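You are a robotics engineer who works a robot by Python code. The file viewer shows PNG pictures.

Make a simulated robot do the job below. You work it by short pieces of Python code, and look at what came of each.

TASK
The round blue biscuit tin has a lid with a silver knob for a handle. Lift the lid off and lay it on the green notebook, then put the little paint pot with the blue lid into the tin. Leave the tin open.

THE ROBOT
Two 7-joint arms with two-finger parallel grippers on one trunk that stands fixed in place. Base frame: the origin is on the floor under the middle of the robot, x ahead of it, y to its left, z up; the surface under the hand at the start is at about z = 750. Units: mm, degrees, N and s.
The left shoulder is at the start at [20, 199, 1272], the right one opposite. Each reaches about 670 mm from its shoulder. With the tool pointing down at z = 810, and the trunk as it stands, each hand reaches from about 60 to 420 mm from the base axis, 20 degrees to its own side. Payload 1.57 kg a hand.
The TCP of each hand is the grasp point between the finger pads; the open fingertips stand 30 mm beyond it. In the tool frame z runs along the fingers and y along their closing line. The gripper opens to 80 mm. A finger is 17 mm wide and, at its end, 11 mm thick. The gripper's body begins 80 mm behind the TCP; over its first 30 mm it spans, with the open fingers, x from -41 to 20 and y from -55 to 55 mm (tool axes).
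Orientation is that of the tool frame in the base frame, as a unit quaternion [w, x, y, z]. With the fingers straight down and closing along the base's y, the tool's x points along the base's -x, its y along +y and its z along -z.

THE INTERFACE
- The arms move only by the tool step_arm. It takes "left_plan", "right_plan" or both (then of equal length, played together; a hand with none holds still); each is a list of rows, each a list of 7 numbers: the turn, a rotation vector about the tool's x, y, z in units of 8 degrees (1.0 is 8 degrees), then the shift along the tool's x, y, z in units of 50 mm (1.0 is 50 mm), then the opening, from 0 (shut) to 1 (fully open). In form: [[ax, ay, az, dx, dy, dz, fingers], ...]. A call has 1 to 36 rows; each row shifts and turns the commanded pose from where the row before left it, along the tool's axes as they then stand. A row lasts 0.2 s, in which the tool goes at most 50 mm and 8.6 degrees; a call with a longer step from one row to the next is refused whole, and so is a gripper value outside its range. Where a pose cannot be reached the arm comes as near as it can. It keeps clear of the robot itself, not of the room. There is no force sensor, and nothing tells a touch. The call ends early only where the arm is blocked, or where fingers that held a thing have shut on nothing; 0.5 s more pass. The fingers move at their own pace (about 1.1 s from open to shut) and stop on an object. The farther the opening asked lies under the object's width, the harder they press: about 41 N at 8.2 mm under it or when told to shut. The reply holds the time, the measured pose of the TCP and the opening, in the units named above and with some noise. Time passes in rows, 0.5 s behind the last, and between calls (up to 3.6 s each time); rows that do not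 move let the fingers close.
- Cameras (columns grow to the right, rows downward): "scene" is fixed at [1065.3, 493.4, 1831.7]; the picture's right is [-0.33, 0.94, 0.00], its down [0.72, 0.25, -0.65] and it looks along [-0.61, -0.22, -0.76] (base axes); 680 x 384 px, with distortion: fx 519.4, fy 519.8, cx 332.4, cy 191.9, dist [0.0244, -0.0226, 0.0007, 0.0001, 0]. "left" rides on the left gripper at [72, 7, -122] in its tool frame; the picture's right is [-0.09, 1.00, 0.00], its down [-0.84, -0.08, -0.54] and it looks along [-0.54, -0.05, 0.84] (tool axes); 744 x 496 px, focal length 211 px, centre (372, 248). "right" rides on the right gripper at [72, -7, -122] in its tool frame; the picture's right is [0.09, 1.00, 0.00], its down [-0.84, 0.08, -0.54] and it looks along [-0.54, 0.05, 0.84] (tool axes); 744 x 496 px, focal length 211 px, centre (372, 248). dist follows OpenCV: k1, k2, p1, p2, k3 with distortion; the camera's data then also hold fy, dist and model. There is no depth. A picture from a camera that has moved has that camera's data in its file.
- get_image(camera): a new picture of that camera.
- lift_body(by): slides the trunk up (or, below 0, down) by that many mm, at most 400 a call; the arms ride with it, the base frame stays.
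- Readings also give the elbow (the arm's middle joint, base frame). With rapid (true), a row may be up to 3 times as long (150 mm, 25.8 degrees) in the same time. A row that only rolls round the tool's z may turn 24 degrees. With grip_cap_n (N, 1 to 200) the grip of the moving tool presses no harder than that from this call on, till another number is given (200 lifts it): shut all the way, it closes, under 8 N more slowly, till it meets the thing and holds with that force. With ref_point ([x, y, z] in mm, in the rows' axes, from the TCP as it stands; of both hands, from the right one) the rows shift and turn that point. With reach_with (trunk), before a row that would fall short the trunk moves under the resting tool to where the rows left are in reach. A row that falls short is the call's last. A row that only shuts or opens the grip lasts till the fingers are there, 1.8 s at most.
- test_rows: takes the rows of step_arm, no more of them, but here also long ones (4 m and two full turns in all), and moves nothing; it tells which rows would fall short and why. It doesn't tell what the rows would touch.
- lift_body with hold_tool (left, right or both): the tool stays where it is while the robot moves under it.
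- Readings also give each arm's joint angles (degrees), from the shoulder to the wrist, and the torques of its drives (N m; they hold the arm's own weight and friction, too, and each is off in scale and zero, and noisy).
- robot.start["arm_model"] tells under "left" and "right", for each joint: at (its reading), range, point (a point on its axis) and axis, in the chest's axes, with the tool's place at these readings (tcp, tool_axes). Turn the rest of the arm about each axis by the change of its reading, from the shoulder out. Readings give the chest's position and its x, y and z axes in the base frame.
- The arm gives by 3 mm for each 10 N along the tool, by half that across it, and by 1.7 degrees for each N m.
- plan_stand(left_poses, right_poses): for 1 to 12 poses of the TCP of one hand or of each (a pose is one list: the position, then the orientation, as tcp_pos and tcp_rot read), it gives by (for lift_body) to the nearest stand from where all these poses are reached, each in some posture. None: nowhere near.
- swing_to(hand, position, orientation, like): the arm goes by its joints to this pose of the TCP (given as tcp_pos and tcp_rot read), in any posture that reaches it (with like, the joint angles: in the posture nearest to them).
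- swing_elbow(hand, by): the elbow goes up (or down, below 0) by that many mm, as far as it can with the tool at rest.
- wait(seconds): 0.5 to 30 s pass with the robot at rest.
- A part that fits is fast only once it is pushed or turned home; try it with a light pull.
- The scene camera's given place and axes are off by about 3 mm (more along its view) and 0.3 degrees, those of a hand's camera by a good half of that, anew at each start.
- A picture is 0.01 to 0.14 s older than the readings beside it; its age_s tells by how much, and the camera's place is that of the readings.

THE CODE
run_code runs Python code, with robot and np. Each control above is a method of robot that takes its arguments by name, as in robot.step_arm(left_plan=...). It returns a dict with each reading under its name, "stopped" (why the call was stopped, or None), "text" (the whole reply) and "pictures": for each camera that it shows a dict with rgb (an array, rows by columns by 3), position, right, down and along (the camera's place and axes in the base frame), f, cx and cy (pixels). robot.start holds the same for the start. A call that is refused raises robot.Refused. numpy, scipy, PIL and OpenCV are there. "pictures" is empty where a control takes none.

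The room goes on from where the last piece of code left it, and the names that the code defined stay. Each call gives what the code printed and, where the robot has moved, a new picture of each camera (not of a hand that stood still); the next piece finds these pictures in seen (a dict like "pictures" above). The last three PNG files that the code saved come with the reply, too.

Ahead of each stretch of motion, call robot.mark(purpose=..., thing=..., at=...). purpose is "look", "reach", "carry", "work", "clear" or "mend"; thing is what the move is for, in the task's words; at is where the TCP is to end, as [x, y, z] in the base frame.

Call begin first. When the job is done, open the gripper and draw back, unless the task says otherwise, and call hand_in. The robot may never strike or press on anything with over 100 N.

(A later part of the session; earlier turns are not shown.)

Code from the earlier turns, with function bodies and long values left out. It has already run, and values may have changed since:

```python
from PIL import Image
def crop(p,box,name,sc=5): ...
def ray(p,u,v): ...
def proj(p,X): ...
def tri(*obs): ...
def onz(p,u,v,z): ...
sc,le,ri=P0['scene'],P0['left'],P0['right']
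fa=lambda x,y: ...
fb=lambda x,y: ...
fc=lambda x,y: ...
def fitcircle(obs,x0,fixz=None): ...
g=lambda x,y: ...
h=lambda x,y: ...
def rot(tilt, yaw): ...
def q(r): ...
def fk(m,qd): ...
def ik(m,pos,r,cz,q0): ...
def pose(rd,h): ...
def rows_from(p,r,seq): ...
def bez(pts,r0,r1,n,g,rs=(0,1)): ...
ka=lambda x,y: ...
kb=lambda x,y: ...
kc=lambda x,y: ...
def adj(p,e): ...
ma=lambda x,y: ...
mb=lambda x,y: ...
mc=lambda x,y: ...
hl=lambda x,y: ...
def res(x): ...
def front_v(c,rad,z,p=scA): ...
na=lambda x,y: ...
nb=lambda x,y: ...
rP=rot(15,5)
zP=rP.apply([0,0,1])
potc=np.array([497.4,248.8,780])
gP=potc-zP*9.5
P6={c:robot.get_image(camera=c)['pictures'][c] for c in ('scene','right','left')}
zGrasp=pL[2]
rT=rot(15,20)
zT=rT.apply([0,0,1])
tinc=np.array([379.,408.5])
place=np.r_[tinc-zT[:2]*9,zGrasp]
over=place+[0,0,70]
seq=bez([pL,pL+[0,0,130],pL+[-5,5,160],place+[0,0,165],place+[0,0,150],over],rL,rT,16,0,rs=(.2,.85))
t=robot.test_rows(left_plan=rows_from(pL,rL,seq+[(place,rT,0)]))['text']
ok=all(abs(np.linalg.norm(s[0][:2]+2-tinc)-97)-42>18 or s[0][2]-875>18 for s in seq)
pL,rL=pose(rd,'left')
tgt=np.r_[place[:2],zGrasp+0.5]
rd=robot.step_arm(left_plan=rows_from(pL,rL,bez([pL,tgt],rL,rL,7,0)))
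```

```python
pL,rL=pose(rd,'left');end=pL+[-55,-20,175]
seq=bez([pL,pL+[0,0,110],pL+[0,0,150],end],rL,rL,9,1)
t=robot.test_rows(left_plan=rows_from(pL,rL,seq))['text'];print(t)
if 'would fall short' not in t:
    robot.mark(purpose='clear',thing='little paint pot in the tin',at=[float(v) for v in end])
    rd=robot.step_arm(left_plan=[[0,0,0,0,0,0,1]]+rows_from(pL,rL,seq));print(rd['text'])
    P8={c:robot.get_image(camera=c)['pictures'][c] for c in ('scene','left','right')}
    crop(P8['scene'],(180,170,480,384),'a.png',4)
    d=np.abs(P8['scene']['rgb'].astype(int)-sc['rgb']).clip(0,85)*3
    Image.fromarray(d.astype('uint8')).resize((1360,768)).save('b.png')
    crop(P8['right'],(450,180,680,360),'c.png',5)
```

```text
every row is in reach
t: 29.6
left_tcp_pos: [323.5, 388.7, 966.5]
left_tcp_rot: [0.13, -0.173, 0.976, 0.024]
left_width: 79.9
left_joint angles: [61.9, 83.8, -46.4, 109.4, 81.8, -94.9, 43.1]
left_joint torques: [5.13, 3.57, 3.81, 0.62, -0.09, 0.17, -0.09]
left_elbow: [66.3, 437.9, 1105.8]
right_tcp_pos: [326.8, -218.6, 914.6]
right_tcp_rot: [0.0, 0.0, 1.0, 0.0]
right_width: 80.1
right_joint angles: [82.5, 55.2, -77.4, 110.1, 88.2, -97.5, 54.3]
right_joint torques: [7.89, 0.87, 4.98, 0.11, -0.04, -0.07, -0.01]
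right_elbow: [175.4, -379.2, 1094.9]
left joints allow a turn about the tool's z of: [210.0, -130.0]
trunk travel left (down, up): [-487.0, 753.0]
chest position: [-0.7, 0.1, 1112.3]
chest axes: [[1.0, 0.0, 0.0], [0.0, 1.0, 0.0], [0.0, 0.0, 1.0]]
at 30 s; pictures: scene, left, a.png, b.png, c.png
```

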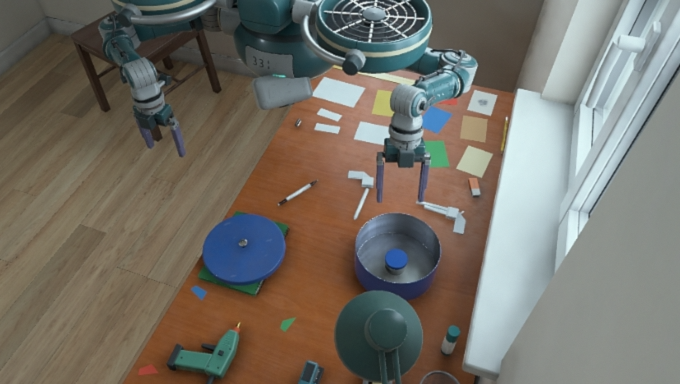

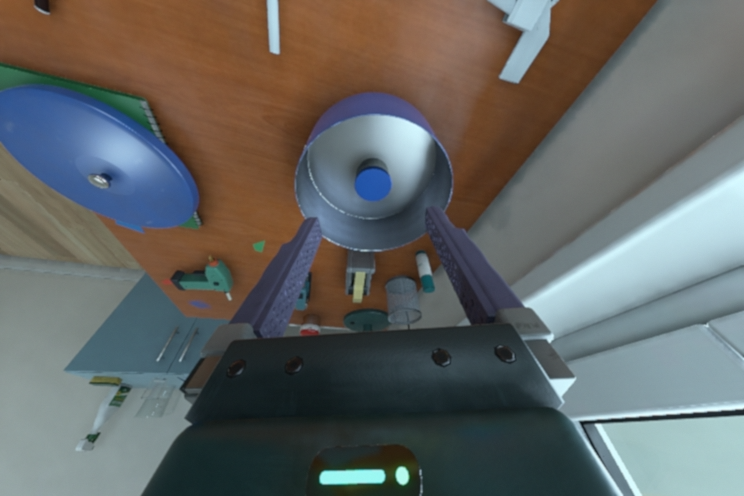

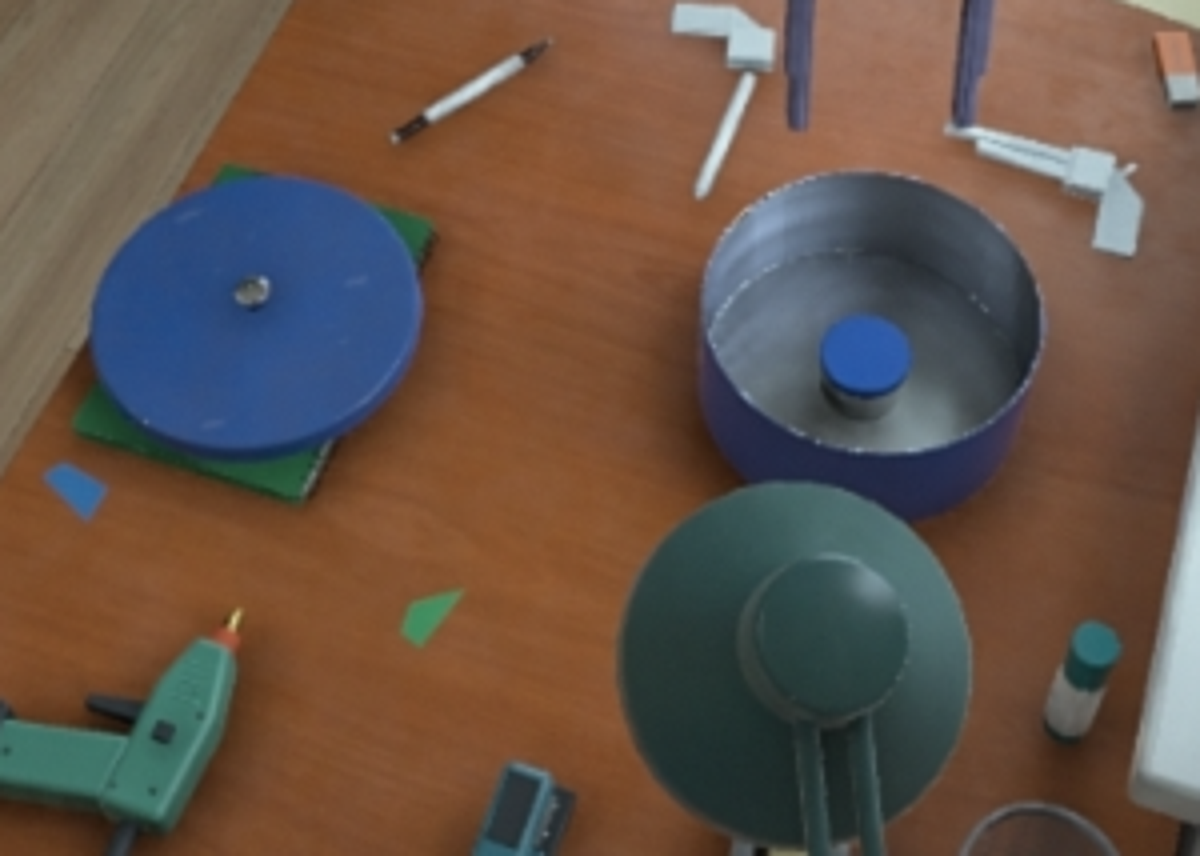

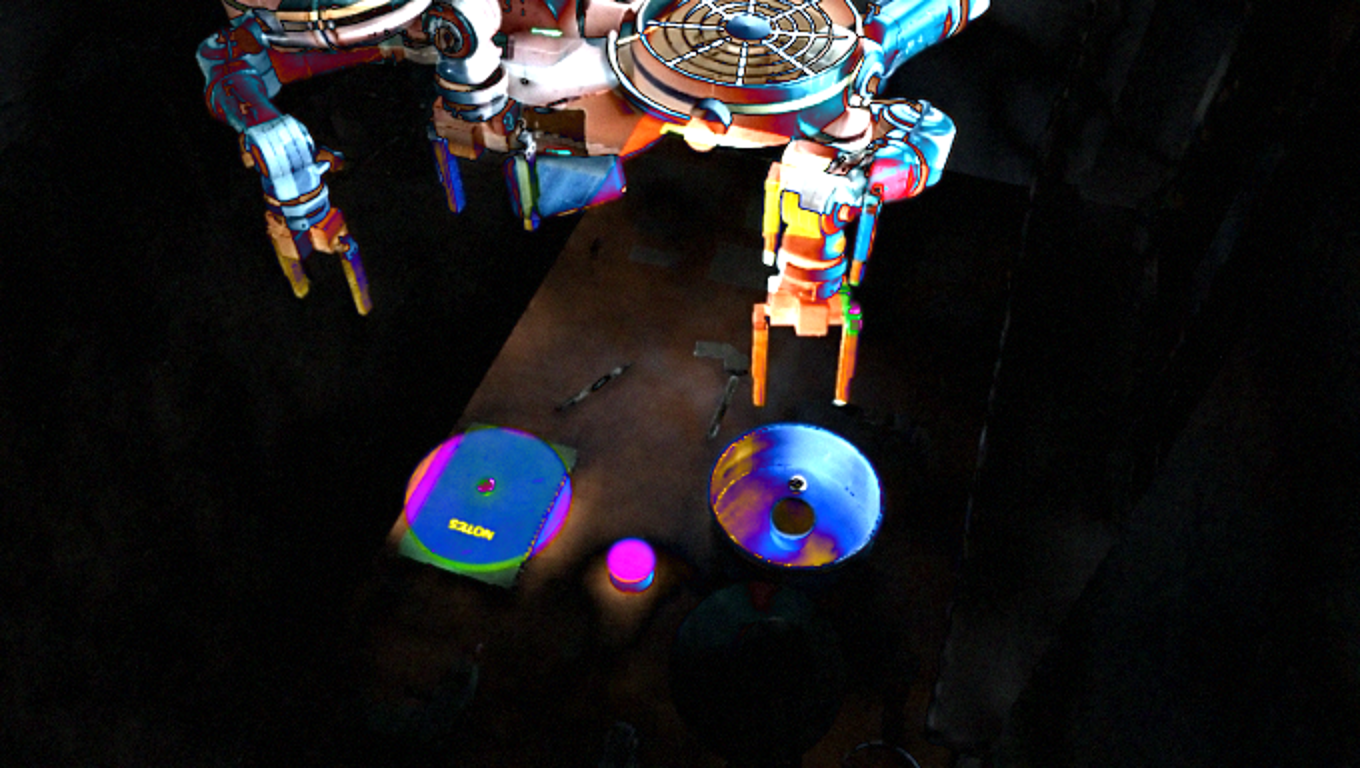

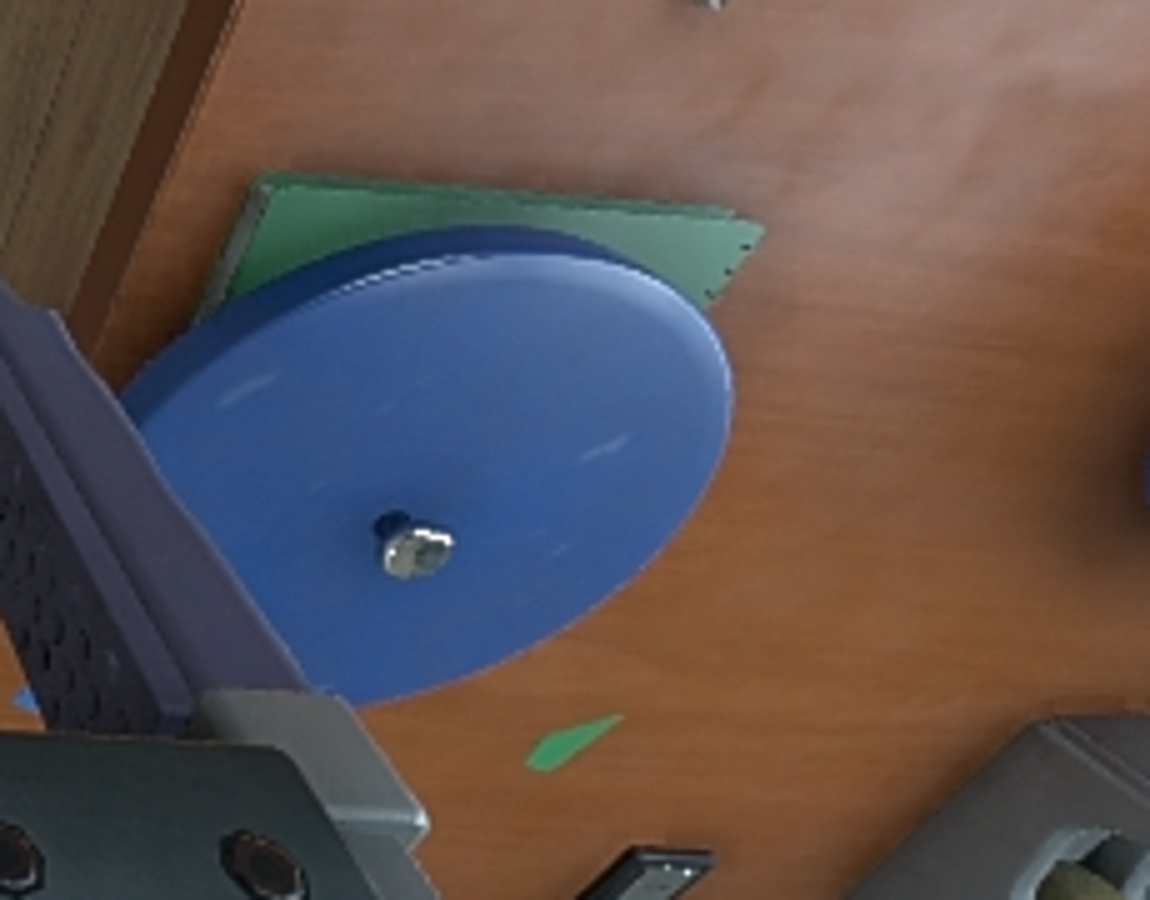

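Request:
hand_in()

```text
Handed in.
```

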